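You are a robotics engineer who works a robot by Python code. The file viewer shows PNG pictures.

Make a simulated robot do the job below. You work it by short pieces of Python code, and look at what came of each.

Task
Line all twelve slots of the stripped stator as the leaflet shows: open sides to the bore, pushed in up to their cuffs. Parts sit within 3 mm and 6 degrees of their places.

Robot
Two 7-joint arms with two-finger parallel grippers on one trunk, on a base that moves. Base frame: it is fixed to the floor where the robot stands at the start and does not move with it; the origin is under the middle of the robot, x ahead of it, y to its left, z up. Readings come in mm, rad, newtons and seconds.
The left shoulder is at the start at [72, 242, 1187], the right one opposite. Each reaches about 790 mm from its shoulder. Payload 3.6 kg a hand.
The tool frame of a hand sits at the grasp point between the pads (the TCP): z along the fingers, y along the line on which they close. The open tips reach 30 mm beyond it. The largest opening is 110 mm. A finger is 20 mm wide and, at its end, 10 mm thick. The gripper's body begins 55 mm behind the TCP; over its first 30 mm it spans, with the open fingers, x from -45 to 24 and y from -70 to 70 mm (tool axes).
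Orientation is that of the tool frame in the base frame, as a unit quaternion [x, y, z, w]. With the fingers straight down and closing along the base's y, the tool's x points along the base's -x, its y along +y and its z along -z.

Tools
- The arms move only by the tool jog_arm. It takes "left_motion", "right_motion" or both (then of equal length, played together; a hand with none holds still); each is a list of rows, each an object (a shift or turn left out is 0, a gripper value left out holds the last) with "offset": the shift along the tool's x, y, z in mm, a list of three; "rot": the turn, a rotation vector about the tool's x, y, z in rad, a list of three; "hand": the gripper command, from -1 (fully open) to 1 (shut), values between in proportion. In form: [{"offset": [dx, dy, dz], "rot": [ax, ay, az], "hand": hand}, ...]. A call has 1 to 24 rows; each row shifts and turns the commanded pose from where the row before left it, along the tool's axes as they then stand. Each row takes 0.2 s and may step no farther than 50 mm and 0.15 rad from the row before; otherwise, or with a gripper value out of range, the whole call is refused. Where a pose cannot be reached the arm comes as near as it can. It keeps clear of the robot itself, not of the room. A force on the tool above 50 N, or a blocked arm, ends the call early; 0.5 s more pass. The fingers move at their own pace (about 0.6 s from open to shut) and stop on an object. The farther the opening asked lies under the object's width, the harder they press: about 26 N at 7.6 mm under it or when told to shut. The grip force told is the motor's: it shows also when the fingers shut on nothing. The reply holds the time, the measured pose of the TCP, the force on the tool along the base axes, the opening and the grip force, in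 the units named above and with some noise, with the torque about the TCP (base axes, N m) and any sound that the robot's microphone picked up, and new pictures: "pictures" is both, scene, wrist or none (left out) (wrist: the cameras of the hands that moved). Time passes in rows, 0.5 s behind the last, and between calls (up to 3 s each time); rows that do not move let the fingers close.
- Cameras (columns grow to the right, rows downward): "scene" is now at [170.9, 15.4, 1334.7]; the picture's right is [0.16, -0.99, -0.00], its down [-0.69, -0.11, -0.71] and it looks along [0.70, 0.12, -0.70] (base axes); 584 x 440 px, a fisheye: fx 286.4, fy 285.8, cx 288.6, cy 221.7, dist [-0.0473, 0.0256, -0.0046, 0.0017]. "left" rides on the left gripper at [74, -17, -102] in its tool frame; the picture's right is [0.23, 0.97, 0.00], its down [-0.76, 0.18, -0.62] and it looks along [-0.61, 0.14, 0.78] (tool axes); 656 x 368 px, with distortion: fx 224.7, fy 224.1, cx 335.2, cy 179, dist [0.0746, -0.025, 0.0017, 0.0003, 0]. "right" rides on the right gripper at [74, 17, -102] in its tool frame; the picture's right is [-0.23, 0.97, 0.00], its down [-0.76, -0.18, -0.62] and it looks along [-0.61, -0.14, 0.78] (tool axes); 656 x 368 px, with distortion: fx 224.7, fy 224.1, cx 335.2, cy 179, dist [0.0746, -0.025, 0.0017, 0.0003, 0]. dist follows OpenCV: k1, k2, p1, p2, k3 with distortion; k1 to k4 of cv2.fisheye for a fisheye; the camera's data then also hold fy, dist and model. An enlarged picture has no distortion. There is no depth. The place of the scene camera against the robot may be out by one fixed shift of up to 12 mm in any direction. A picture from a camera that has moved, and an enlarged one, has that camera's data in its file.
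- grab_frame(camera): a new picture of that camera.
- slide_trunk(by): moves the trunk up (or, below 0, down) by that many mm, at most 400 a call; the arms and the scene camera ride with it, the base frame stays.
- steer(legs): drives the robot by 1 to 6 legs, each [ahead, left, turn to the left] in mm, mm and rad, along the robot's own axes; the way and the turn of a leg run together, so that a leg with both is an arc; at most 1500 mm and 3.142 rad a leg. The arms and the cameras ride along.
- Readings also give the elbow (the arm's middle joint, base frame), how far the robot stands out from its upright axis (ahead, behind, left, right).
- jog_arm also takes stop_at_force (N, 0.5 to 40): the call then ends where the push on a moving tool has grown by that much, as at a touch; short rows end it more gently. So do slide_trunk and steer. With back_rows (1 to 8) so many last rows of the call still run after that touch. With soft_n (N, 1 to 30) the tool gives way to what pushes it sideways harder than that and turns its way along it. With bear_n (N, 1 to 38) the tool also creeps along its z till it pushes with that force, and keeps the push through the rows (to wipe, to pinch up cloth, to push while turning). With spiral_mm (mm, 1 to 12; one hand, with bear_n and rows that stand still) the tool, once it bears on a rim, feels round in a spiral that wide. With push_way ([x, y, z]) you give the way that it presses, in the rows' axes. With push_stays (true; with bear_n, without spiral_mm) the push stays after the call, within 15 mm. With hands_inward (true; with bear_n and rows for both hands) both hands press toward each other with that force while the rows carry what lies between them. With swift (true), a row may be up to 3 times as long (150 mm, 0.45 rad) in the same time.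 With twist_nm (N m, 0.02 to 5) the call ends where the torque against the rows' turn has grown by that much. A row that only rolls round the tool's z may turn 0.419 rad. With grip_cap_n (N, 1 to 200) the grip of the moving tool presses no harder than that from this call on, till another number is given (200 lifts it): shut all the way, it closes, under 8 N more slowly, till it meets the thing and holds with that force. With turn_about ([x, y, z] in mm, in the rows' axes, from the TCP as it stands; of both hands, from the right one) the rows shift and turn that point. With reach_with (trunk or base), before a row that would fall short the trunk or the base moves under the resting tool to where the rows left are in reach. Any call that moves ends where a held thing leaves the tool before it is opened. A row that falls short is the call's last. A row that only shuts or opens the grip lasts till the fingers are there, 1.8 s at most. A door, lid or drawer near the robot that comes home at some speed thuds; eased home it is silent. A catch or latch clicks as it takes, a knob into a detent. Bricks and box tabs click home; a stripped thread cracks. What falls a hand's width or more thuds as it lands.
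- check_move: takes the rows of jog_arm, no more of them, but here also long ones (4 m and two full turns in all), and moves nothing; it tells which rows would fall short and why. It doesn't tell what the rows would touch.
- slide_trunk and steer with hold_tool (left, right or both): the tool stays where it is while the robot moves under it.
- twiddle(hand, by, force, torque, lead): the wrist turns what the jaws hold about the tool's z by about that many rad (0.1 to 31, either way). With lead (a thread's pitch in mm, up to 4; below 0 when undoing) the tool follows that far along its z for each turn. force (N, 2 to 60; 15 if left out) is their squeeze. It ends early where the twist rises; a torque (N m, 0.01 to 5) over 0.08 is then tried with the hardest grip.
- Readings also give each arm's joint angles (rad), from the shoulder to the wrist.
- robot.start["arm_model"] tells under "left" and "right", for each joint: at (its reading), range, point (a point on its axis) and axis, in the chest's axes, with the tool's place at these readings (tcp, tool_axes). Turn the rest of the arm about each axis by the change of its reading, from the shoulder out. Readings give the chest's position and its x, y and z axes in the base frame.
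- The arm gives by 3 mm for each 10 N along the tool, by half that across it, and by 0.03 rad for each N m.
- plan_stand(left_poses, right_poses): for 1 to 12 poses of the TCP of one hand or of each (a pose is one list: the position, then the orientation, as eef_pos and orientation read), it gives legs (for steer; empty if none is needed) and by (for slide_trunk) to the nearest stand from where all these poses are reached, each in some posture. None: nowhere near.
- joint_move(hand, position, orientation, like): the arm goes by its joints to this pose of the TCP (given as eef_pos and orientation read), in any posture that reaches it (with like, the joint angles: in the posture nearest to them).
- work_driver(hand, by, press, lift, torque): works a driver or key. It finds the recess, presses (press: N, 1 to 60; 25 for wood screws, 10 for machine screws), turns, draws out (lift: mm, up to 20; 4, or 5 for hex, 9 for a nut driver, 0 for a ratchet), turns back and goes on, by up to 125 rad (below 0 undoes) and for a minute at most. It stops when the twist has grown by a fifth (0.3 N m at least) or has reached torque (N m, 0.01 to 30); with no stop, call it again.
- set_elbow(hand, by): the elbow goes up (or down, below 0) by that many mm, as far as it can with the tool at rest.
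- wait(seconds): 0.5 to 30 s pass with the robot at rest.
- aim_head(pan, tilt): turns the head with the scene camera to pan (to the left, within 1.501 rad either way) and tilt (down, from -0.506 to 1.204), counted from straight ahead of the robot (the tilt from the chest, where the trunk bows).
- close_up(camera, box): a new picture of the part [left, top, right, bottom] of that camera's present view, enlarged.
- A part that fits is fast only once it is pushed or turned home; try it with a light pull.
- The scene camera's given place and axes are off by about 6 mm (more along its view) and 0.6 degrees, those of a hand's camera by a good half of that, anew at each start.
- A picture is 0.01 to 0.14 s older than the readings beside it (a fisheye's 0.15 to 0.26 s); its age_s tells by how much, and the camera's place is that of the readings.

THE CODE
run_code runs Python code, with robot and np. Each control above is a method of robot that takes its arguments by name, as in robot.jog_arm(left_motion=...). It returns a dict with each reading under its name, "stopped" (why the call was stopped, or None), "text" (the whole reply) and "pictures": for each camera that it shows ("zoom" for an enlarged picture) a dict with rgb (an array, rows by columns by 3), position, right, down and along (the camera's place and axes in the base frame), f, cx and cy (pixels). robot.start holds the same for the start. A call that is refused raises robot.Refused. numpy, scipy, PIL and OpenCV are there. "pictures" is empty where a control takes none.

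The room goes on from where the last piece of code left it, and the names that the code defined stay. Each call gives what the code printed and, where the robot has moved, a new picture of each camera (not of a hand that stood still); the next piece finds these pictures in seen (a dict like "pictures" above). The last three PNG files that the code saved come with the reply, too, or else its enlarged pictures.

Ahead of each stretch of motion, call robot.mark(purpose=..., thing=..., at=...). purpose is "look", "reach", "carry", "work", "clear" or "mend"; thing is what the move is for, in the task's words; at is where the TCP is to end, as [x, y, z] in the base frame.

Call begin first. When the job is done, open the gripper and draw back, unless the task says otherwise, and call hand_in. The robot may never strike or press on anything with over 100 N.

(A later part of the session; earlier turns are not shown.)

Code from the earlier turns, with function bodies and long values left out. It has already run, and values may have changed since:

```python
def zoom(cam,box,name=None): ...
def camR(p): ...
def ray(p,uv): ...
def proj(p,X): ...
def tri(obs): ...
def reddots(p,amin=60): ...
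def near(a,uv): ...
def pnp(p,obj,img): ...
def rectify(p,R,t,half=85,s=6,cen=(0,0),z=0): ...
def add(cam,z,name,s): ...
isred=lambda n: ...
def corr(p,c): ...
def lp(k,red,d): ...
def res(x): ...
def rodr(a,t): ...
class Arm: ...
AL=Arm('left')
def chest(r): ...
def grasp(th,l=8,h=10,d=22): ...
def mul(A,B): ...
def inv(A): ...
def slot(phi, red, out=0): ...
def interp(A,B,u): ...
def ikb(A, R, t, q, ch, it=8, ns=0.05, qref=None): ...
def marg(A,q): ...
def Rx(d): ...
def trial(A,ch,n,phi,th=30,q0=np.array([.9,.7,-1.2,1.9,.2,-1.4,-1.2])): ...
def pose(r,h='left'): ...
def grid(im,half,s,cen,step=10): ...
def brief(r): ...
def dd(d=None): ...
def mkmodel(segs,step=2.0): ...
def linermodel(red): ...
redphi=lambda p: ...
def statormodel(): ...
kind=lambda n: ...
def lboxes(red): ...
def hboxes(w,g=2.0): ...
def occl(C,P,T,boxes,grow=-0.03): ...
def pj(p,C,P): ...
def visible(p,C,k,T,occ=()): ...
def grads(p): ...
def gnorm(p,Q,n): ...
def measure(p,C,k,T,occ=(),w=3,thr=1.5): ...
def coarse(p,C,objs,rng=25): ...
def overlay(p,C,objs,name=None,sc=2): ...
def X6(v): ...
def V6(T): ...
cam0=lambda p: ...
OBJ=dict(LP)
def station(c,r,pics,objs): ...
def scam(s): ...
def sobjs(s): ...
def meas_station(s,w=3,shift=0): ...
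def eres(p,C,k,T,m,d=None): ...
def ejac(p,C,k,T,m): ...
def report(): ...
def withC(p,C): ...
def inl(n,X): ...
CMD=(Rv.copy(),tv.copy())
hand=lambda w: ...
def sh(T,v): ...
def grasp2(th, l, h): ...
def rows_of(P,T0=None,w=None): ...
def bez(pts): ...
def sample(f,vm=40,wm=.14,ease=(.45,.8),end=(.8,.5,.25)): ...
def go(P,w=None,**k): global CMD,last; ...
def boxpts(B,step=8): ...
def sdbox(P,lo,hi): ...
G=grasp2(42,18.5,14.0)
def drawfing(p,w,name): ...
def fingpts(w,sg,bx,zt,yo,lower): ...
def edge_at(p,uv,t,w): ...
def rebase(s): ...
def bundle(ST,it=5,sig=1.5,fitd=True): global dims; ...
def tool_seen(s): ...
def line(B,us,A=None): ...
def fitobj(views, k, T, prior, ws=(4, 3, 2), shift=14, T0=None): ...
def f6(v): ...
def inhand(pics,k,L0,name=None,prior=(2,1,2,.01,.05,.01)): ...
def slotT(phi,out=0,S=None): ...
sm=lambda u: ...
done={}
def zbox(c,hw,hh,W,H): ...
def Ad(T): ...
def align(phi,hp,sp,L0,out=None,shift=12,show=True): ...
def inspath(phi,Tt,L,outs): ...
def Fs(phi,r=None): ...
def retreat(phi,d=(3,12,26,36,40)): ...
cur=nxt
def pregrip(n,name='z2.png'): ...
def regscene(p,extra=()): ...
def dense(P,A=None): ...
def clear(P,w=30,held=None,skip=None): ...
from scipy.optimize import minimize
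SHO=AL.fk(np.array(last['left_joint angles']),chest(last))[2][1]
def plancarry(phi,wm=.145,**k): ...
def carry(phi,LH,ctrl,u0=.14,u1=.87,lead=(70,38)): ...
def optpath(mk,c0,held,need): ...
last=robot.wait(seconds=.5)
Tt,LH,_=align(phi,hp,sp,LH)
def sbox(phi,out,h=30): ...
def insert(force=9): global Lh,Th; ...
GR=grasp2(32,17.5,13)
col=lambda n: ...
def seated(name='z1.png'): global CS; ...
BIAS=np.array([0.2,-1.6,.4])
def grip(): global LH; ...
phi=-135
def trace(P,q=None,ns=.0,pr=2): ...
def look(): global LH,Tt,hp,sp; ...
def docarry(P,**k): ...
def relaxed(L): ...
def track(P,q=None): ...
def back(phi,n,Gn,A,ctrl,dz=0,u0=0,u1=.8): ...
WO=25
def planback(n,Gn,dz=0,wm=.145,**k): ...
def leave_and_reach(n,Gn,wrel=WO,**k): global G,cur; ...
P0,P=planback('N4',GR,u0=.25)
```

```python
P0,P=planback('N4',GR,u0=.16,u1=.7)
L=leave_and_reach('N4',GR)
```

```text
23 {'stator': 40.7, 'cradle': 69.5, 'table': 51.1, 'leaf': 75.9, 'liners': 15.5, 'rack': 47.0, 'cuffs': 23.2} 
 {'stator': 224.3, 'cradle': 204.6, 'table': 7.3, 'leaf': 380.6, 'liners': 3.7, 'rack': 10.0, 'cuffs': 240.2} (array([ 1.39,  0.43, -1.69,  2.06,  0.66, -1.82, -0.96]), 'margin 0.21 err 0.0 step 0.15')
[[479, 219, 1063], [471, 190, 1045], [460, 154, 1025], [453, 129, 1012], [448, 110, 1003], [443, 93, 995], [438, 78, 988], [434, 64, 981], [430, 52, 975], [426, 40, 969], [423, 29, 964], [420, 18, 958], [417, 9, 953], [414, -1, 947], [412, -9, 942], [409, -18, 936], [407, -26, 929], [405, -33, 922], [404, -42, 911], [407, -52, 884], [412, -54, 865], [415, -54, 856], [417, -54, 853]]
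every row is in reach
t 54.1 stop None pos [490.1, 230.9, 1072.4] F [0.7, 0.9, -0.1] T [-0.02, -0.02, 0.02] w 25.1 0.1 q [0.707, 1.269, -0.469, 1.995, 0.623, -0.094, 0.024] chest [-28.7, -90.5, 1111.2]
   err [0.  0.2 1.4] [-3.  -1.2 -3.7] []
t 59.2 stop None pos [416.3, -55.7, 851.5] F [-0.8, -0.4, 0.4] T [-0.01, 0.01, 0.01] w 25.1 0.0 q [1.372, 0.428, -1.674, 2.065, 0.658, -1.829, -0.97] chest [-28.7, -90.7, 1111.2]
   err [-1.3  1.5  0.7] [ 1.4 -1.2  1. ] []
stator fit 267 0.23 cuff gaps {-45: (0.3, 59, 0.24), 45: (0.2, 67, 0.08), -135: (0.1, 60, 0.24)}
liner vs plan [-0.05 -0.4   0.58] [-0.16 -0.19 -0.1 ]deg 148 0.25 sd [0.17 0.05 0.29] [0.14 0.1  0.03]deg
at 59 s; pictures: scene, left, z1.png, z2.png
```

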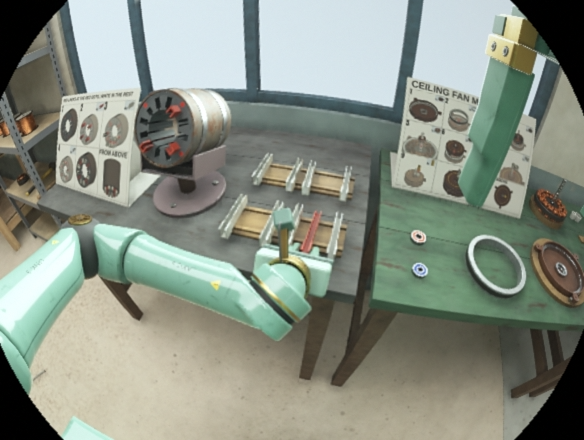

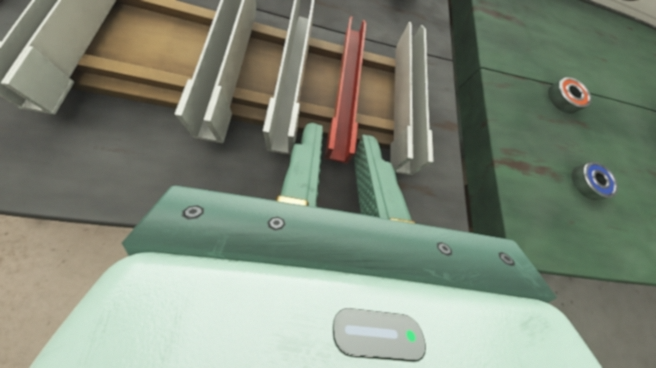

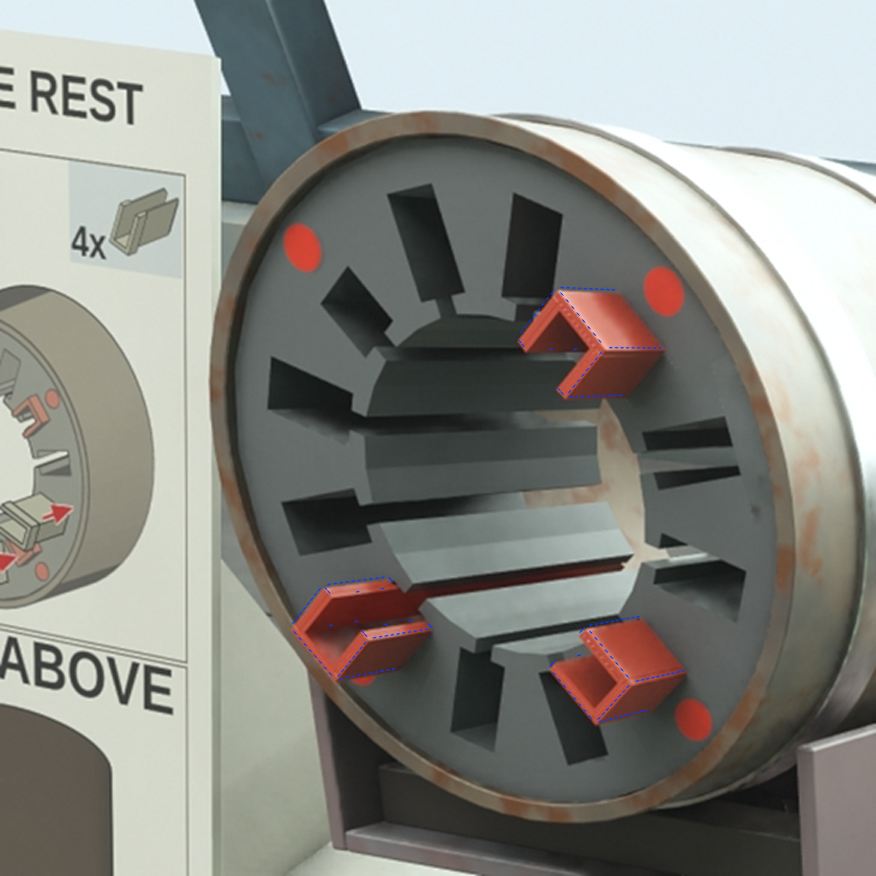

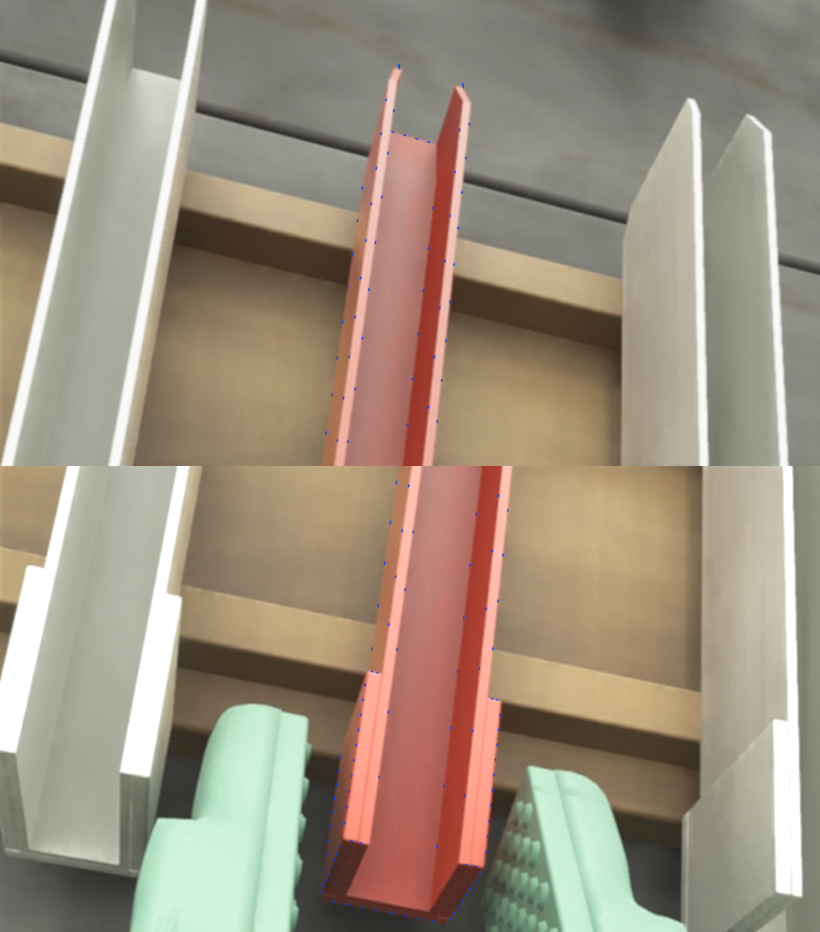

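```python
grip()
for phi,k in ((135,{}),(-225,dict(u0=.17,u1=.8))):
    print('---',phi);P=plancarry(phi,**k);ins=[mul(slotT(phi,o),inv(LH)) for o in (75,50,25,0)];trace(P+ins,pr=3)
print(clear(ins[-1:],16))
```

```text
t 59.8 stop None pos [416.8, -55.7, 851.9] F [-0.4, 0.6, 0.4] T [0.0, 0.02, -0.02] w 15.6 26.1 q [1.372, 0.428, -1.672, 2.063, 0.66, -1.827, -0.97] chest [-28.7, -90.7, 1111.2]
   err [-0.7  1.4  0.9] [ 1.4 -1.2  1. ] []
liner vs plan [-0.12 -0.27  0.67] [-0.15 -0.34 -0.43]deg 109 0.25 sd [0.22 0.08 0.37] [0.16 0.12 0.05]deg
--- 135
22 {'stator': 19.7, 'cradle': 103.7, 'table': 43.6, 'leaf': 53.6, 'liners': 8.2, 'rack': 35.3, 'cuffs': 29.2} 53.0 (array([ 2.49,  1.17, -2.53,  2.35,  0.35, -1.75, -2.99]), 'margin 0.01 err 77.1 step 1.16')
[[415, -53, 873], [413, -42, 906], [411, -19, 944], [412, 9, 979], [413, 40, 1010], [415, 72, 1039], [416, 104, 1064], [418, 135, 1086], [420, 165, 1106], [421, 194, 1122], [422, 221, 1136], [422, 246, 1148], [422, 268, 1156], [422, 288, 1162], [421, 304, 1164], [419, 317, 1163], [417, 325, 1159], [415, 328, 1149], [413, 321, 1132], [417, 305, 1108], [430, 297, 1096], [438, 295, 1093]]
left hand would fall short: row 17, 18, 19, 20, 21, 22, 23 (row 17: joint 1, 3, 7 at its end (1 is at the shoulder); short by 11.0 mm and 0.14 rad; another posture of the arm reaches the last pose; with reach_with the robot looks for a place from which the rows are in reach)
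0 [ 1.4   0.44 -1.64  2.11  0.72 -1.87 -0.98] 0.0 [261. 258. 990.] [256. -31. 973.]
3 [ 1.6   0.59 -1.48  2.31  1.15 -2.14 -1.08] 0.0 [ 261.  300. 1055.] [ 251.   12. 1079.]
6 [ 1.84  0.8  -1.42  2.37  1.5  -2.3  -1.42] 0.0 [ 229.  354. 1122.] [ 255.   68. 1157.]
9 [ 1.92  1.01 -1.36  2.36  1.47 -2.3  -1.98] 0.0 [ 179.  400. 1136.] [ 258.  127. 1194.]
12 [ 1.91  1.22 -1.33  2.36  1.18 -2.06 -2.65] 0.0 [ 122.  435. 1129.] [ 256.  187. 1198.]
15 [ 2.95  1.3  -2.53  2.38  0.83 -1.63 -2.99] 11.5 [  52.  448. 1187.] [ 246.  233. 1178.]
18 [ 2.63  1.23 -2.53  2.42  0.48 -1.81 -2.99] 77.1 [  89.  440. 1179.] [ 250.  213. 1097.]
21 [ 2.49  1.17 -2.53  2.35  0.35 -1.75 -2.99] 45.6 [ 111.  432. 1177.] [ 267.  214. 1065.]
24 [ 2.42  1.04 -2.53  2.1   0.25 -1.5  -2.99] 7.1 [ 145.  411. 1188.] [ 327.  232. 1053.]
25 [ 2.38  0.97 -2.52  2.01  0.25 -1.45 -2.97] 0.0 [ 161.  400. 1191.] [ 349.  232. 1048.]
--- -225
33 {'stator': 24.9, 'cradle': 103.7, 'table': 43.0, 'leaf': 59.3, 'liners': 7.6, 'rack': 34.9, 'cuffs': 35.9} 53.0 (array([ 0.54,  0.27,  0.24,  2.36,  0.39, -1.3 ,  1.25]), 'margin 0.09 err 0.0 step 0.39')
[[415, -53, 873], [411, -42, 905], [409, -19, 937], [409, -1, 957], [410, 16, 974], [410, 32, 989], [411, 48, 1003], [412, 64, 1016], [413, 80, 1029], [414, 95, 1041], [415, 111, 1053], [416, 126, 1064], [417, 141, 1075], [418, 156, 1085], [418, 170, 1095], [419, 184, 1104], [420, 198, 1112], [420, 212, 1120], [421, 225, 1128], [421, 238, 1135], [421, 250, 1141], [421, 262, 1146], [421, 273, 1151], [421, 284, 1155], [420, 293, 1158], [420, 302, 1159], [419, 310, 1160], [417, 316, 1158], [416, 320, 1153], [413, 318, 1136], [418, 304, 1109], [430, 296, 1097], [438, 295, 1093]]
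every row is in reach
0 [ 1.4   0.44 -1.64  2.11  0.72 -1.87 -0.98] 0.0 [261. 258. 990.] [255. -31. 973.]
3 [ 1.48  0.72 -1.44  2.34  0.86 -1.68 -0.99] 0.0 [ 233.  334. 1032.] [ 254.   46. 1056.]
6 [ 1.44  1.03 -1.27  2.4   0.86 -1.16 -1.  ] 0.0 [ 167.  404. 1051.] [ 262.  132. 1086.]
9 [ 1.36  1.27 -1.14  2.36  0.86 -0.65 -0.94] 0.0 [ 103.  441. 1068.] [ 269.  205. 1095.]
12 [ 1.2   1.42 -0.99  2.29  0.72 -0.24 -0.66] 0.0 [  57.  456. 1081.] [ 271.  261. 1092.]
15 [ 0.39  1.39 -0.15  2.24  0.31 -0.07 -0.02] 0.0 [  28.  457. 1053.] [ 267.  297. 1085.]
18 [ 0.18  1.2   0.16  2.23  0.44 -0.12  0.15] 0.0 [ 15. 443. 997.] [ 260.  314. 1080.]
21 [ 0.24  0.96  0.27  2.26  0.58 -0.35  0.36] 0.0 [ 21. 411. 935.] [ 250.  315. 1083.]
24 [ 0.38  0.71  0.33  2.32  0.64 -0.73  0.67] 0.0 [ 54. 360. 883.] [ 241.  304. 1097.]
27 [ 0.55  0.5   0.35  2.38  0.63 -1.18  1.05] 0.0 [103. 309. 861.] [ 234.  286. 1118.]
30 [ 0.55  0.3   0.3   2.43  0.5  -1.4   1.27] 0.0 [111. 252. 836.] [ 236.  251. 1098.]
33 [ 0.56  0.26  0.2   2.28  0.32 -1.22  1.23] 0.0 [117. 236. 833.] [ 279.  240. 1073.]
36 [ 0.66  0.22  0.11  2.    0.14 -0.99  1.21] 0.0 [144. 223. 844.] [ 349.  232. 1048.]
{'stator': 0.2, 'cradle': 69.8, 'table': 158.3, 'leaf': 55.0, 'liners': 145.9, 'rack': 165.6, 'cuffs': 33.0}
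at 60 s; pictures: scene, left, 151_zoom.png, 152_zoom.png
```

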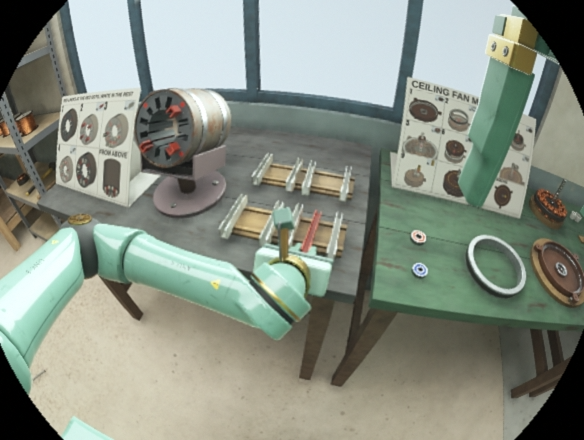

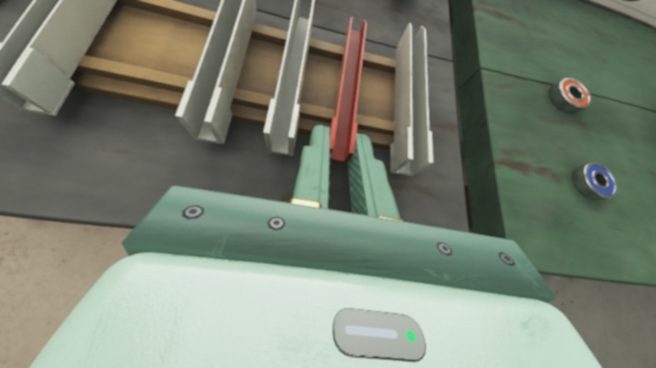

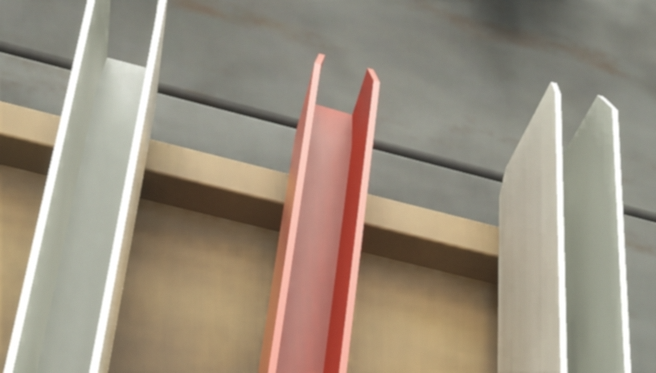

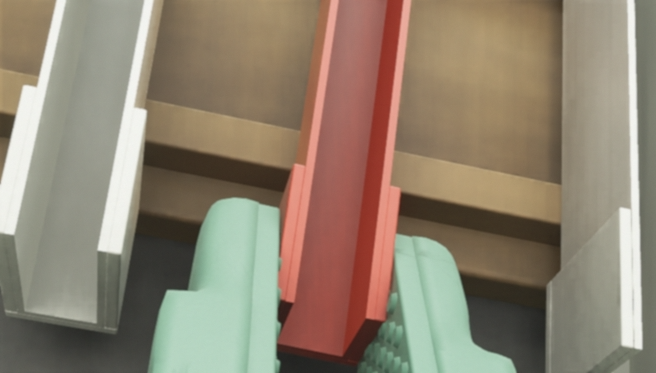

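```python
phi=-225
for k in (dict(u0=.15,u1=.62,lead=(45,22)),dict(u0=.15,u1=.7,lead=(45,22))):
    P=plancarry(phi,**k);trace(P+ins,pr=4)
```

```text
34 {'stator': 25.8, 'cradle': 104.8, 'table': 43.0, 'leaf': 50.8, 'liners': 7.0, 'rack': 32.1, 'cuffs': 47.5} 53.0 (array([ 0.65, -0.06,  0.41,  2.36,  0.46, -1.33,  0.84]), 'margin 0.09 err 0.0 step 0.21')
[[417, -53, 873], [425, -41, 905], [433, -24, 934], [437, -11, 950], [440, 0, 963], [443, 11, 975], [445, 22, 987], [446, 32, 997], [448, 43, 1007], [449, 54, 1017], [450, 65, 1026], [450, 76, 1035], [451, 87, 1044], [451, 98, 1053], [451, 109, 1062], [451, 120, 1070], [450, 132, 1078], [449, 143, 1086], [449, 155, 1094], [447, 167, 1101], [446, 179, 1109], [445, 191, 1116], [443, 203, 1123], [441, 216, 1130], [438, 229, 1137], [436, 243, 1144], [433, 257, 1150], [429, 273, 1156], [424, 291, 1162], [413, 323, 1166], [409, 326, 1132], [419, 308, 1109], [431, 297, 1097], [438, 295, 1093]]
every row is in reach
0 [ 1.4   0.44 -1.64  2.1   0.72 -1.86 -0.98] 0.0 [261. 258. 991.] [258. -31. 973.]
4 [ 1.48  0.76 -1.42  2.25  0.78 -1.42 -1.03] 0.0 [ 226.  344. 1035.] [ 286.   62. 1056.]
8 [ 1.35  1.01 -1.21  2.25  0.69 -0.82 -0.91] 0.0 [ 164.  402. 1036.] [ 300.  147. 1065.]
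12 [ 1.04  1.13 -0.89  2.2   0.47 -0.37 -0.56] 0.0 [ 115.  423. 1014.] [ 304.  207. 1051.]
16 [ 0.58  0.98 -0.35  2.19  0.37 -0.21 -0.23] 0.0 [ 79. 404. 944.] [ 298.  237. 1034.]
20 [ 0.42  0.66 -0.02  2.23  0.46 -0.33  0.  ] 0.0 [ 66. 341. 869.] [ 284.  242. 1033.]
24 [ 0.48  0.27  0.2   2.33  0.53 -0.71  0.35] 0.0 [ 94. 240. 825.] [ 265.  237. 1059.]
28 [ 0.75  0.    0.4   2.4   0.53 -1.3   0.82] 0.0 [169. 163. 850.] [ 245.  246. 1117.]
32 [ 0.66 -0.06  0.42  2.39  0.49 -1.36  0.85] 0.0 [145. 144. 834.] [ 249.  245. 1085.]
36 [ 0.7  -0.08  0.34  2.1   0.3  -1.05  0.78] 0.0 [157. 137. 842.] [ 326.  235. 1056.]
37 [ 0.73 -0.08  0.33  2.    0.25 -0.97  0.76] 0.0 [164. 137. 847.] [ 349.  232. 1048.]
34 {'stator': 25.4, 'cradle': 106.7, 'table': 42.5, 'leaf': 49.0, 'liners': 6.5, 'rack': 32.5, 'cuffs': 42.0} 53.0 (array([ 0.58,  0.13,  0.31,  2.36,  0.42, -1.31,  1.08]), 'margin 0.09 err 0.0 step 0.23')
[[417, -53, 873], [421, -40, 905], [427, -18, 937], [430, -2, 957], [432, 13, 973], [434, 28, 987], [435, 42, 1000], [436, 56, 1013], [436, 70, 1025], [437, 84, 1036], [437, 97, 1046], [436, 111, 1057], [436, 125, 1067], [435, 138, 1076], [434, 152, 1085], [433, 165, 1094], [432, 179, 1102], [431, 192, 1110], [429, 205, 1118], [428, 218, 1125], [426, 231, 1132], [424, 244, 1138], [422, 256, 1144], [420, 269, 1149], [418, 281, 1154], [415, 292, 1158], [413, 304, 1161], [410, 315, 1164], [408, 325, 1164], [405, 336, 1162], [409, 327, 1130], [420, 308, 1108], [431, 297, 1097], [438, 295, 1093]]
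every row is in reach
0 [ 1.4   0.44 -1.64  2.1   0.72 -1.86 -0.98] 0.0 [261. 258. 991.] [257. -31. 973.]
4 [ 1.5   0.8  -1.4   2.29  0.83 -1.44 -1.05] 0.0 [ 219.  356. 1042.] [ 278.   73. 1066.]
8 [ 1.4   1.12 -1.2   2.3   0.82 -0.8  -0.99] 0.0 [ 142.  420. 1055.] [ 289.  173. 1086.]
12 [ 1.15  1.31 -0.95  2.24  0.65 -0.28 -0.67] 0.0 [  83.  447. 1059.] [ 290.  245. 1080.]
16 [ 0.46  1.22 -0.19  2.21  0.47 -0.1  -0.21] 0.0 [  44.  442. 1004.] [ 280.  287. 1067.]
20 [ 0.29  0.92  0.16  2.25  0.63 -0.25  0.03] 0.0 [ 30. 402. 923.] [ 262.  300. 1063.]
24 [ 0.41  0.55  0.34  2.33  0.7  -0.69  0.43] 0.0 [ 64. 323. 855.] [ 243.  295. 1082.]
28 [ 0.64  0.32  0.44  2.4   0.68 -1.28  0.97] 0.0 [132. 259. 849.] [ 227.  287. 1121.]
32 [ 0.58  0.13  0.32  2.39  0.45 -1.34  1.08] 0.0 [123. 202. 828.] [ 249.  245. 1085.]
36 [ 0.65  0.1   0.22  2.1   0.24 -1.06  1.03] 0.0 [143. 190. 836.] [ 326.  235. 1056.]
37 [ 0.68  0.1   0.2   2.    0.18 -0.98  1.03] 0.0 [152. 187. 841.] [ 349.  232. 1048.]
at 60 s; pictures: scene
```

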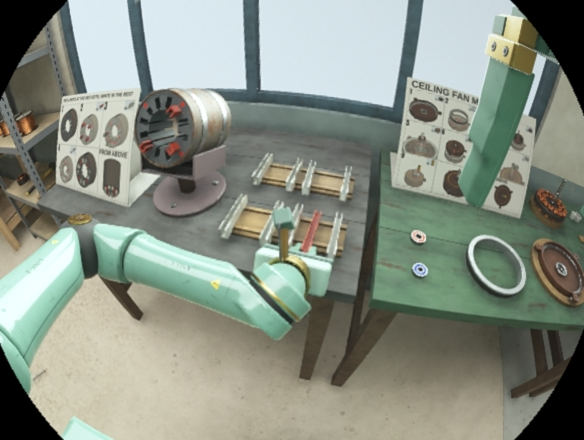

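```python
WD=260
def optpath(mk,c0,held,need):
    U=np.linspace(0,1,41)[1:-1];f=mk(list(np.reshape(c0,(-1,3))));Rs=np.array([f(u)[0] for u in U]);base=np.array([f(u)[1] for u in U]);c0=np.array(c0,float);Wt=[]
    for i in range(len(c0)):
        c=c0.copy();c[i,0]+=1;g=mk(list(c));Wt.append([g(u)[1][0]-b[0] for u,b in zip(U,base)])
    Wt=np.array(Wt).T
    H=boxpts([((-10,-25,-20),(10,25,30)),((-26,-64,-115),(26,64,-55)),((-45,-45,-115),(-45,45,-55)),((55,-35,-132),(95,0,-92)),((-45,-45,-240),(45,45,-240))],40)
    if held is not None: H=np.r_[H,(boxpts([((60,-6.3,2),(116,6.3,24.5))],20)-held[1])@held[0]]
    HR=np.einsum('nij,kj->nki',Rs,H);ax=OBJ['S'][0][:,0];f0,f1=f(0)[1],f(1)[1];e,rk=(f1,f0) if held is not None else (f0,f1)
    def cost(x):
        p=base+Wt@(x.reshape(-1,3));W=HR+p[:,None];S=inl('S',W.reshape(-1,3));rr=np.hypot(S[:,1],S[:,2])
        def cyl(r,a,b): q=np.c_[rr-r,np.maximum(a-S[:,0],S[:,0]-b)];return np.linalg.norm(np.maximum(q,0),axis=1)+np.minimum(q.max(1),0)
        d=np.minimum(np.minimum(cyl(85,-4,150),cyl(70,-22,0)),sdbox(S,(8,-80,-108),(140,80,-52))).reshape(len(U),-1).min(1)
        lat=np.linalg.norm(np.cross(p-e,ax),axis=1);want=np.minimum(need,-30+8*lat)
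        wd=np.linalg.norm(p-190*Rs[:,:,2]-SHO,axis=1)
        v=(p-rk)@OBJ['N2'][0];zw=np.minimum(885,822+9*np.abs(v[:,1])+1.5*np.abs(v[:,0]))
        return np.linalg.norm(np.diff(np.r_[[f0],p,[f1]],axis=0),axis=1).sum()+.5*(np.maximum(want-d,0)**2).sum()+.2*(np.maximum(WD-wd,0)**2).sum()+.5*(np.maximum(zw-W[:,:,2].min(1),0)**2).sum()+2e-4*(x**2).sum()
    s=minimize(cost,np.zeros(c0.size),method='L-BFGS-B',options=dict(eps=.05));return mk(list(c0+s.x.reshape(-1,3)))
P=plancarry(phi,wm=.225,u0=.17,u1=.7,lead=(45,22));trace(P+ins,pr=4);
```

```text
24 {'stator': 24.7, 'cradle': 95.8, 'table': 42.7, 'leaf': 71.5, 'liners': 9.9, 'rack': 30.7, 'cuffs': 48.3} 53.0 (array([ 0.67, -0.11,  0.43,  2.36,  0.47, -1.33,  0.78]), 'margin 0.05 err 0.0 step 0.22')
[[418, -54, 873], [430, -51, 905], [447, -39, 943], [457, -24, 971], [463, -9, 992], [467, 6, 1010], [469, 21, 1026], [470, 37, 1041], [471, 54, 1055], [470, 70, 1068], [468, 87, 1080], [466, 105, 1091], [463, 123, 1102], [459, 141, 1111], [454, 160, 1120], [449, 179, 1128], [443, 199, 1135], [437, 219, 1141], [429, 241, 1146], [421, 265, 1147], [409, 300, 1136], [417, 303, 1109], [431, 297, 1097], [438, 295, 1093]]
every row is in reach
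0 [ 1.4   0.44 -1.64  2.09  0.72 -1.86 -0.98] 0.0 [262. 257. 991.] [258. -32. 973.]
4 [ 1.5   0.74 -1.33  2.17  0.85 -1.31 -1.06] 0.0 [ 232.  339. 1040.] [ 311.   64. 1080.]
8 [ 1.22  1.   -0.98  2.15  0.73 -0.58 -0.77] 0.0 [ 157.  401. 1017.] [ 325.  173. 1079.]
12 [ 0.64  0.83 -0.31  2.19  0.52 -0.38 -0.22] 0.0 [102. 376. 920.] [ 306.  219. 1052.]
16 [ 0.51  0.27  0.13  2.34  0.52 -0.76  0.27] 0.0 [102. 237. 827.] [ 269.  218. 1063.]
20 [ 0.77 -0.08  0.47  2.46  0.58 -1.53  0.86] 0.0 [174. 139. 853.] [ 227.  248. 1117.]
24 [ 0.68 -0.11  0.41  2.28  0.42 -1.24  0.76] 0.0 [151. 127. 839.] [ 279.  240. 1073.]
27 [ 0.74 -0.12  0.36  2.    0.26 -0.97  0.7 ] 0.0 [167. 125. 850.] [ 349.  232. 1048.]
at 60 s; pictures: scene
```

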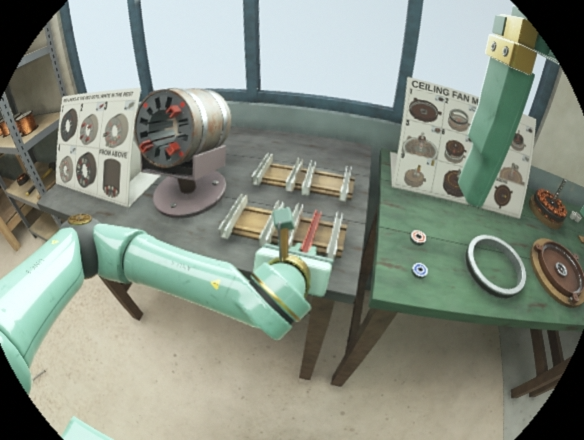

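```python
def docarry(P,**k):
    global last
    robot.mark(purpose="carry",thing=col(cur)+" liner",at=P[-1][1].tolist())
    r=go(P+[P[-1]] if len(P)<24 else P,**k)
    if r['stopped']: return
    if len(P)==24: last=robot.wait(seconds=.5)
    look()
docarry(P,swift=True)
```

```text
t 65.1 stop None pos [437.5, 295.1, 1092.3] F [0.3, -1.1, -0.3] T [0.02, 0.01, 0.01] w 15.5 26.0 q [0.667, -0.106, 0.428, 2.367, 0.469, -1.326, 0.789] chest [-28.8, -90.7, 1111.3]
   err [ 0.6  0.6 -1. ] [-0.1 -3.2 -0.3] []
[('hS', 71, 0.05), ('hL', 47, 0.49), ('hL', 44, 0.54), ('sS', 145, 0.04), ('sL', 47, 0.77)]
tip error [ 0.69 -0.31  2.32] [ 0.41 -0.23 -0.34]deg sd [0.19 0.08 0.15] [0.2  0.17 0.15]deg
tool vs cmd [ 2.04 -0.42 -0.77] [ 0.22 -0.04  0.12]deg world [-0.2  -1.79 -1.3 ] | in hand [ 0.18 -0.34  0.42] [ 0.03 -0.46 -0.02]deg
at 66 s; pictures: scene, left, z1.png, z2.png
```

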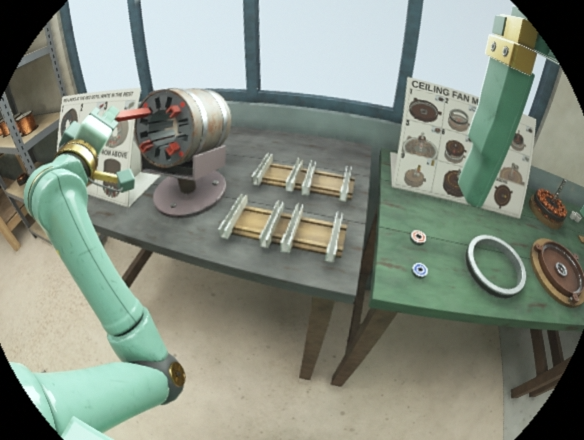

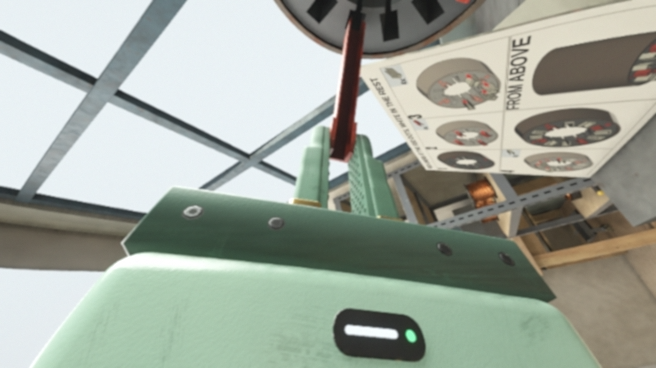

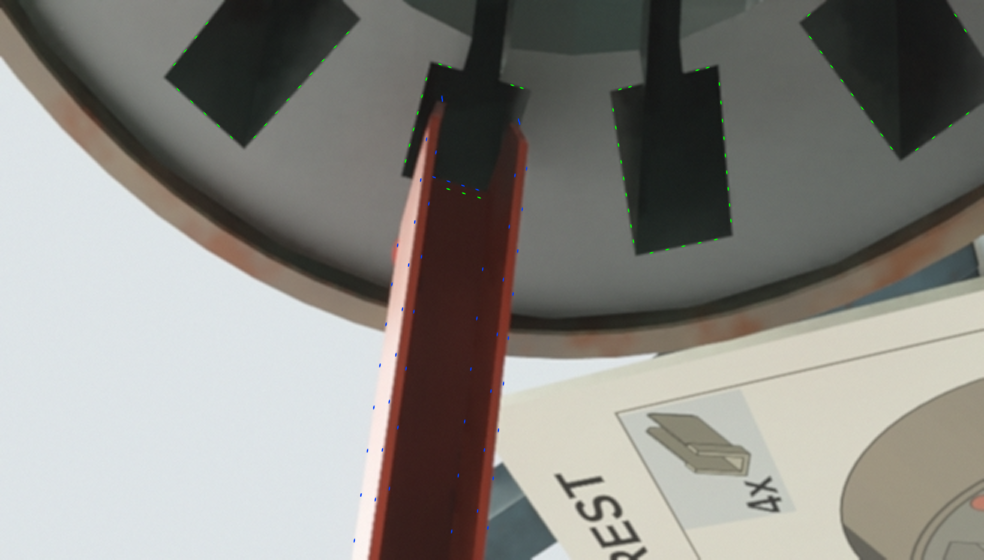

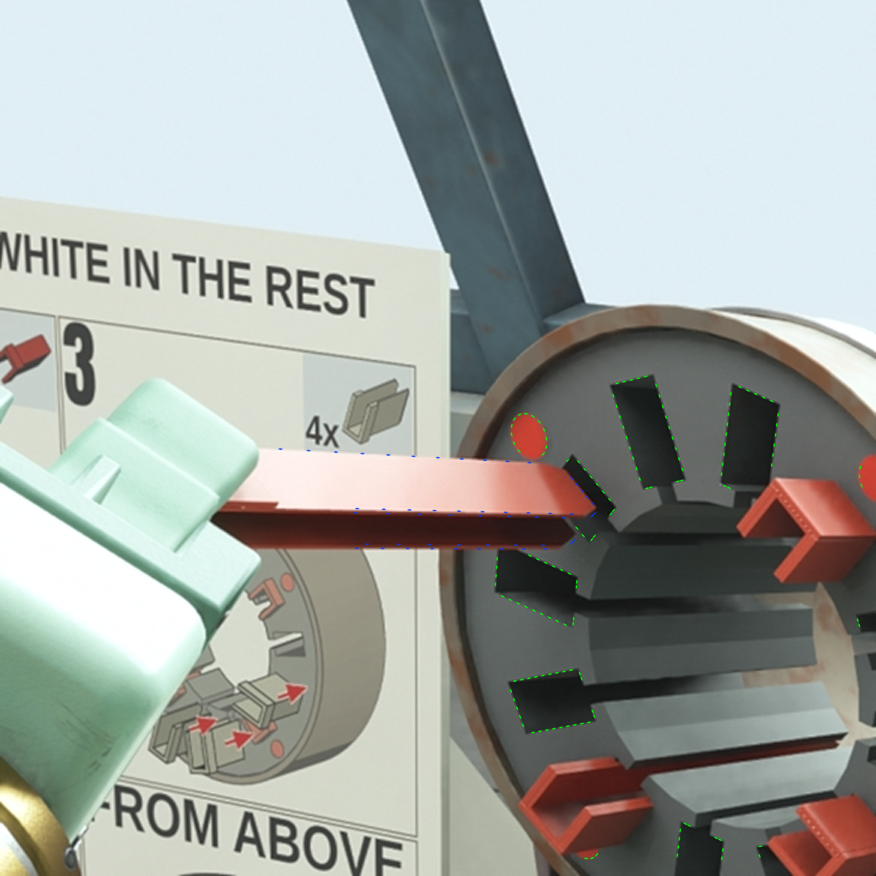

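```python
def relaxed(L):
    v=V6(mul(G,L));v[5]=.5*v[5]+np.radians(.12);v[4]+=np.radians(.1);return mul(inv(G),X6(v))
insert()
```

```text
t 70.8 stop None pos [532.3, 285.3, 1060.9] F [-2.4, -0.1, 0.5] T [-0.02, 0.01, -0.03] w 15.5 26.5 q [0.742, -0.11, 0.36, 2.005, 0.264, -0.967, 0.716] chest [-29.2, -90.7, 1111.3]
   err [ 0.2 -1.5 -0. ] [-1.8 -0.2  2. ] []
slot-frame force (array([-2.4,  0. ,  0.5]), array([-0.01, -0.03,  0.02])) [-2.6 -0.2  0.1]
[('hS', 71, 0.24), ('hS', 32, 0.01), ('hS', 45, 0.2), ('hL', 23, 0.13), ('sS', 38, 0.01)]
tip error [ 0.36  0.1  -1.51] [-0.09  0.21 -0.19]deg sd [0.3  0.67 1.16] [0.27 0.44 0.37]deg
tool vs cmd [ 0.86 -0.93 -0.9 ] [ 0.03 -0.04  0.18]deg world [-0.51 -1.46 -0.08] | in hand [ 0.26 -0.3   0.26] [-0.   -0.24 -0.01]deg
at 71 s; pictures: scene, left, z1.png, z2.png
```

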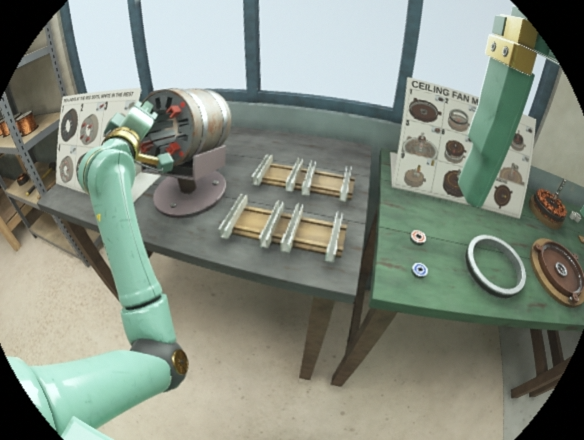

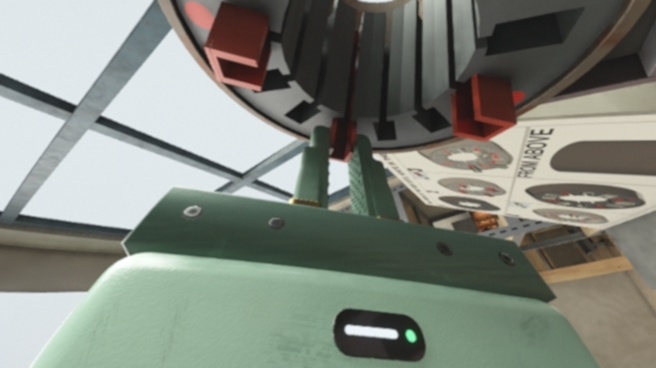

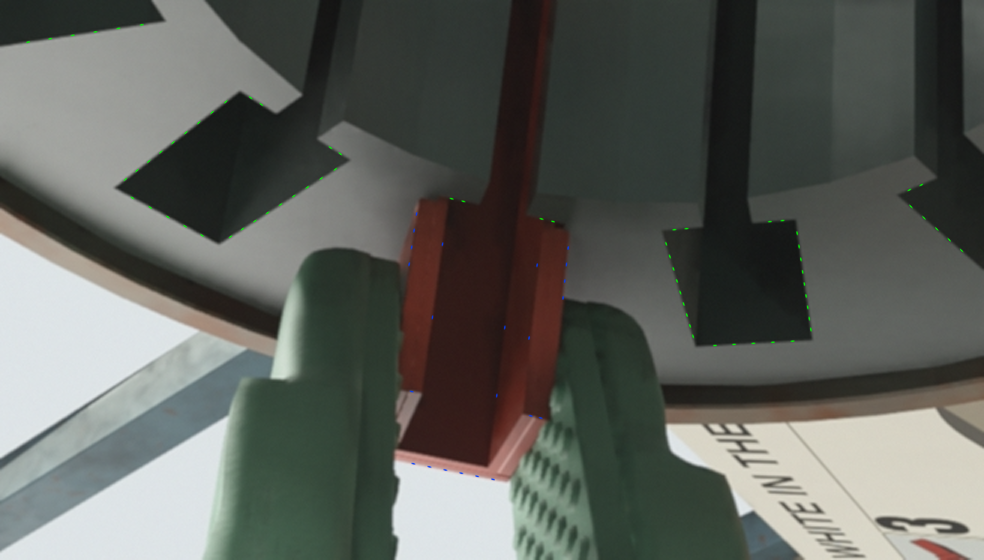

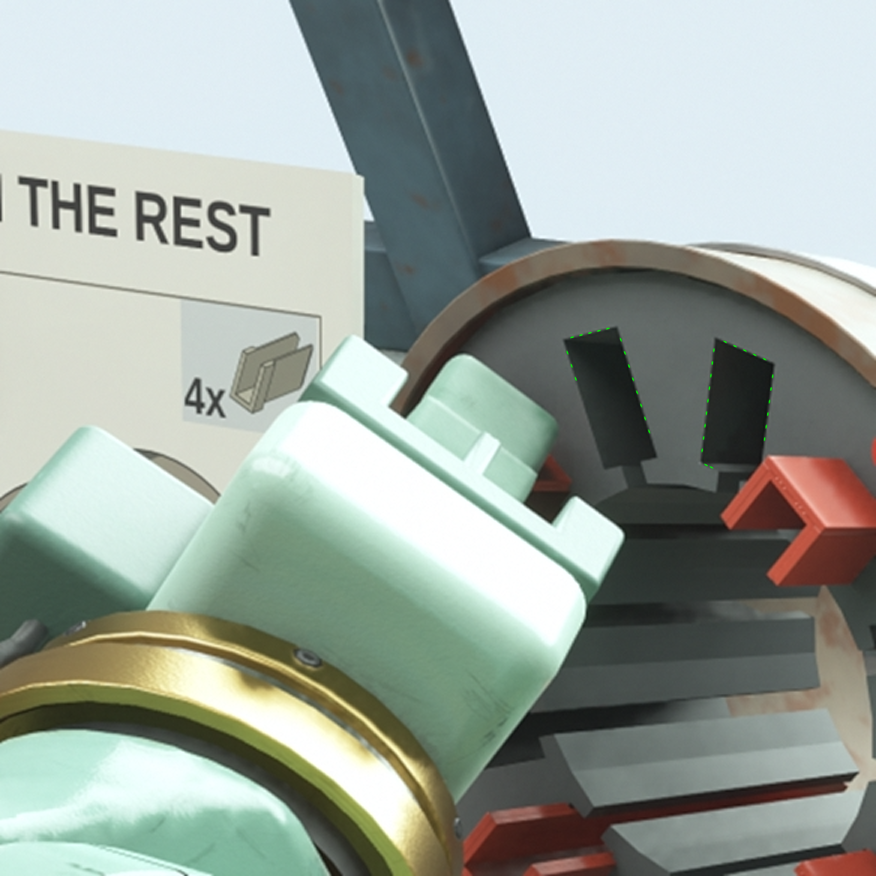

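```python
def nbclear(Gx,w,th=10.8):
    H=boxpts([((-10,w/2,-40),(10,w/2+th,30)),((-10,w/2,-40),(10,w/2+15.5,4))],.5);T=mul(slotT(15),Gx);W=H@T[0].T+T[1];N=slotT(-15)
    return round(float(sdbox((W-N[1])@N[0],(0,-8,0),(22,8,24.5)).min()),2)
for a in ((32,14,9.25),(32,14,8.5),(32,13,8.5),(30,14,9),(33,13,8.3)):
    Gx=grasp2(*a);print(a,[nbclear(Gx,w) for w in (15.4,19,20)],'low corner',(Gx[0]@[-10,0,30]+Gx[1]).round(1),'body',(Gx[0]@[-45,0,-55]+Gx[1]).round(1))
GW=grasp2(32,13.5,8.6)
P0,P=planback('N0',GW,wm=.225,u0=.05,u1=.72);trace(P0+P,pr=4);
```

```text
(32, 14, 9.25) [1.46, -0.0, -0.3] low corner [ 3.4  0.  -7.7] body [-87.2   0.    7.7]
(32, 14, 8.5) [1.82, 0.37, -0.06] low corner [ 3.4  0.  -8.5] body [-87.2   0.    6.9]
(32, 13, 8.5) [2.12, 0.64, 0.21] low corner [ 2.4  0.  -8.5] body [-88.2   0.    6.9]
(30, 14, 9) [1.91, 0.41, 0.06] low corner [ 4.   0.  -8.3] body [-87.1   0.    3.9]
(33, 13, 8.3) [2.05, 0.58, 0.19] low corner [ 2.1  0.  -8.5] body [-88.2   0.    8.5]
23 {'stator': 42.2, 'cradle': 59.0, 'table': 46.5, 'leaf': 67.1, 'liners': 14.5, 'rack': 46.7, 'cuffs': 24.3} 
 {'stator': 124.3, 'cradle': 89.3, 'table': 2.9, 'leaf': 223.6, 'liners': 4.3, 'rack': 12.2, 'cuffs': 124.9} (array([ 1.56,  0.93, -1.89,  2.21,  0.43, -1.36, -1.07]), 'margin 0.17 err 0.0 step 0.42')
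[[486, 277, 1069], [482, 259, 1060], [477, 243, 1050], [472, 229, 1041], [468, 216, 1032], [463, 204, 1023], [458, 194, 1015], [454, 184, 1006], [450, 175, 998], [445, 167, 990], [441, 159, 982], [437, 152, 974], [434, 145, 966], [430, 139, 958], [427, 133, 950], [424, 128, 941], [421, 123, 932], [419, 118, 921], [417, 114, 907], [420, 109, 879], [425, 108, 861], [428, 108, 852], [430, 108, 849]]
every row is in reach
0 [ 0.74 -0.11  0.36  2.01  0.27 -0.97  0.72] 0.0 [166. 127. 849.] [ 347.  234. 1049.]
4 [ 0.7  -0.11  0.38  2.15  0.34 -1.1   0.74] 0.0 [157. 127. 843.] [ 313.  238. 1061.]
8 [ 0.36  0.27  0.14  2.17  0.42 -0.54  0.32] 0.0 [ 59. 238. 814.] [290. 234. 989.]
12 [ 0.29  0.89 -0.17  2.09  0.3  -0.08 -0.06] 0.0 [ 32. 390. 909.] [289. 270. 967.]
16 [ 0.87  1.31 -0.91  2.14  0.16 -0.11 -0.33] 0.0 [  65.  447. 1037.] [ 291.  270. 1000.]
20 [ 1.67  1.26 -1.72  2.28  0.63 -0.69 -1.05] 0.0 [ 111.  439. 1088.] [ 278.  209. 1032.]
24 [ 1.62  0.98 -1.87  2.3   0.53 -1.41 -1.09] 0.0 [ 183.  394. 1064.] [260. 127. 980.]
27 [ 1.56  0.93 -1.89  2.21  0.43 -1.36 -1.07] 0.0 [ 190.  385. 1049.] [269. 126. 949.]
at 71 s; pictures: scene
```

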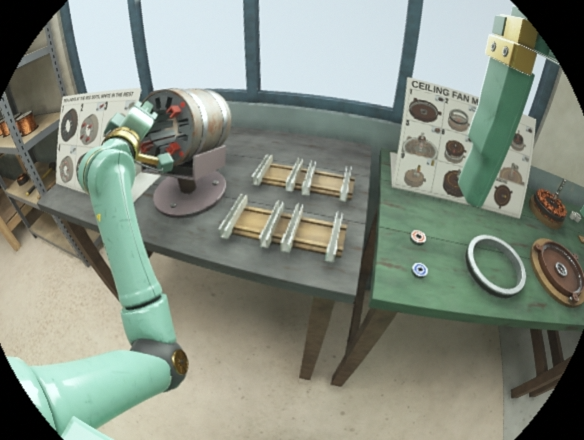

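```python
BIAS=np.array([0.1,-1.6,0]);GW=grasp2(32,13.2,8.6)
P0,P=planback('N3',GW,wm=.225,u0=.14,u1=.72);trace(P0+P,pr=4);
```

```text
24 {'stator': 43.3, 'cradle': 86.0, 'table': 47.2, 'leaf': 68.2, 'liners': 15.0, 'rack': 47.4, 'cuffs': 25.3} 
 {'stator': 202.0, 'cradle': 178.7, 'table': 2.9, 'leaf': 346.2, 'liners': 4.1, 'rack': 12.6, 'cuffs': 215.0} (array([ 1.38,  0.54, -1.7 ,  2.13,  0.62, -1.78, -0.96]), 'margin 0.15 err 0.0 step 0.22')
[[487, 274, 1078], [480, 240, 1076], [470, 199, 1066], [463, 170, 1056], [457, 148, 1047], [451, 130, 1038], [446, 113, 1029], [441, 99, 1020], [436, 85, 1012], [432, 73, 1003], [428, 62, 994], [424, 52, 986], [421, 42, 978], [417, 34, 969], [414, 26, 960], [411, 18, 952], [409, 11, 943], [407, 4, 933], [405, -2, 923], [403, -9, 908], [406, -15, 880], [411, -17, 861], [414, -17, 852], [415, -17, 849]]
every row is in reach
0 [ 0.74 -0.11  0.36  2.01  0.27 -0.97  0.72] 0.0 [166. 127. 849.] [ 347.  234. 1049.]
4 [ 0.7  -0.11  0.38  2.15  0.34 -1.1   0.74] 0.0 [157. 127. 843.] [ 313.  238. 1061.]
8 [ 0.41 -0.11  0.06  2.27  0.1  -0.72  0.53] 0.0 [ 75. 117. 807.] [ 280.  149. 1009.]
12 [ 0.32  0.47 -0.24  2.23  0.02 -0.37  0.18] 0.0 [ 46. 285. 829.] [271. 163. 963.]
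16 [ 0.7   0.96 -0.76  2.26  0.09 -0.46 -0.15] 0.0 [ 99. 394. 943.] [274. 168. 986.]
20 [ 1.29  0.95 -1.32  2.33  0.56 -1.01 -0.74] 0.0 [ 172.  389. 1014.] [ 266.  115. 1026.]
24 [ 1.46  0.6  -1.59  2.27  0.83 -1.88 -0.95] 0.0 [ 248.  303. 1015.] [ 246.   14. 1011.]
28 [ 1.38  0.54 -1.7   2.13  0.62 -1.78 -0.96] 0.0 [247. 287. 991.] [255.   1. 949.]
at 71 s; pictures: scene
```

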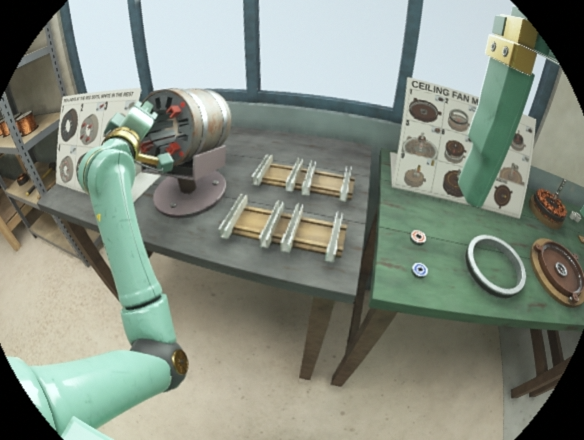

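```python
L=leave_and_reach('N3',GW,swift=True)
```

```text
t 72.6 stop None pos [495.0, 289.4, 1073.4] F [0.3, 0.6, -0.6] T [0.03, 0.0, 0.03] w 25.3 0.0 q [0.705, -0.112, 0.382, 2.155, 0.34, -1.107, 0.74] chest [-28.7, -90.7, 1111.2]
   err [ 1.1 -0.8 -0.1] [0.5 2.2 2.5] []
t 77.7 stop None pos [416.7, -17.3, 848.3] F [1.1, -0.5, 0.0] T [-0.03, 0.01, 0.0] w 25.3 0.1 q [1.424, 0.536, -1.747, 2.126, 0.632, -1.777, -0.929] chest [-28.8, -90.7, 1111.6]
   err [0.1 0.1 1.4] [-5.   1.4  3. ] []
stator fit 238 0.02 cuff gaps {-45: (0.2, 59, 0.23), 45: (0.2, 67, 0.08), -135: (0.0, 59, 0.22), -225: (-0.0, 67, 0.14)}
liner vs plan [-0.58 -1.09 -1.3 ] [-0.11 -0.08  0.25]deg 146 0.25 sd [0.17 0.05 0.23] [0.09 0.08 0.03]deg
at 78 s; pictures: scene, left, z1.png, z2.png
```

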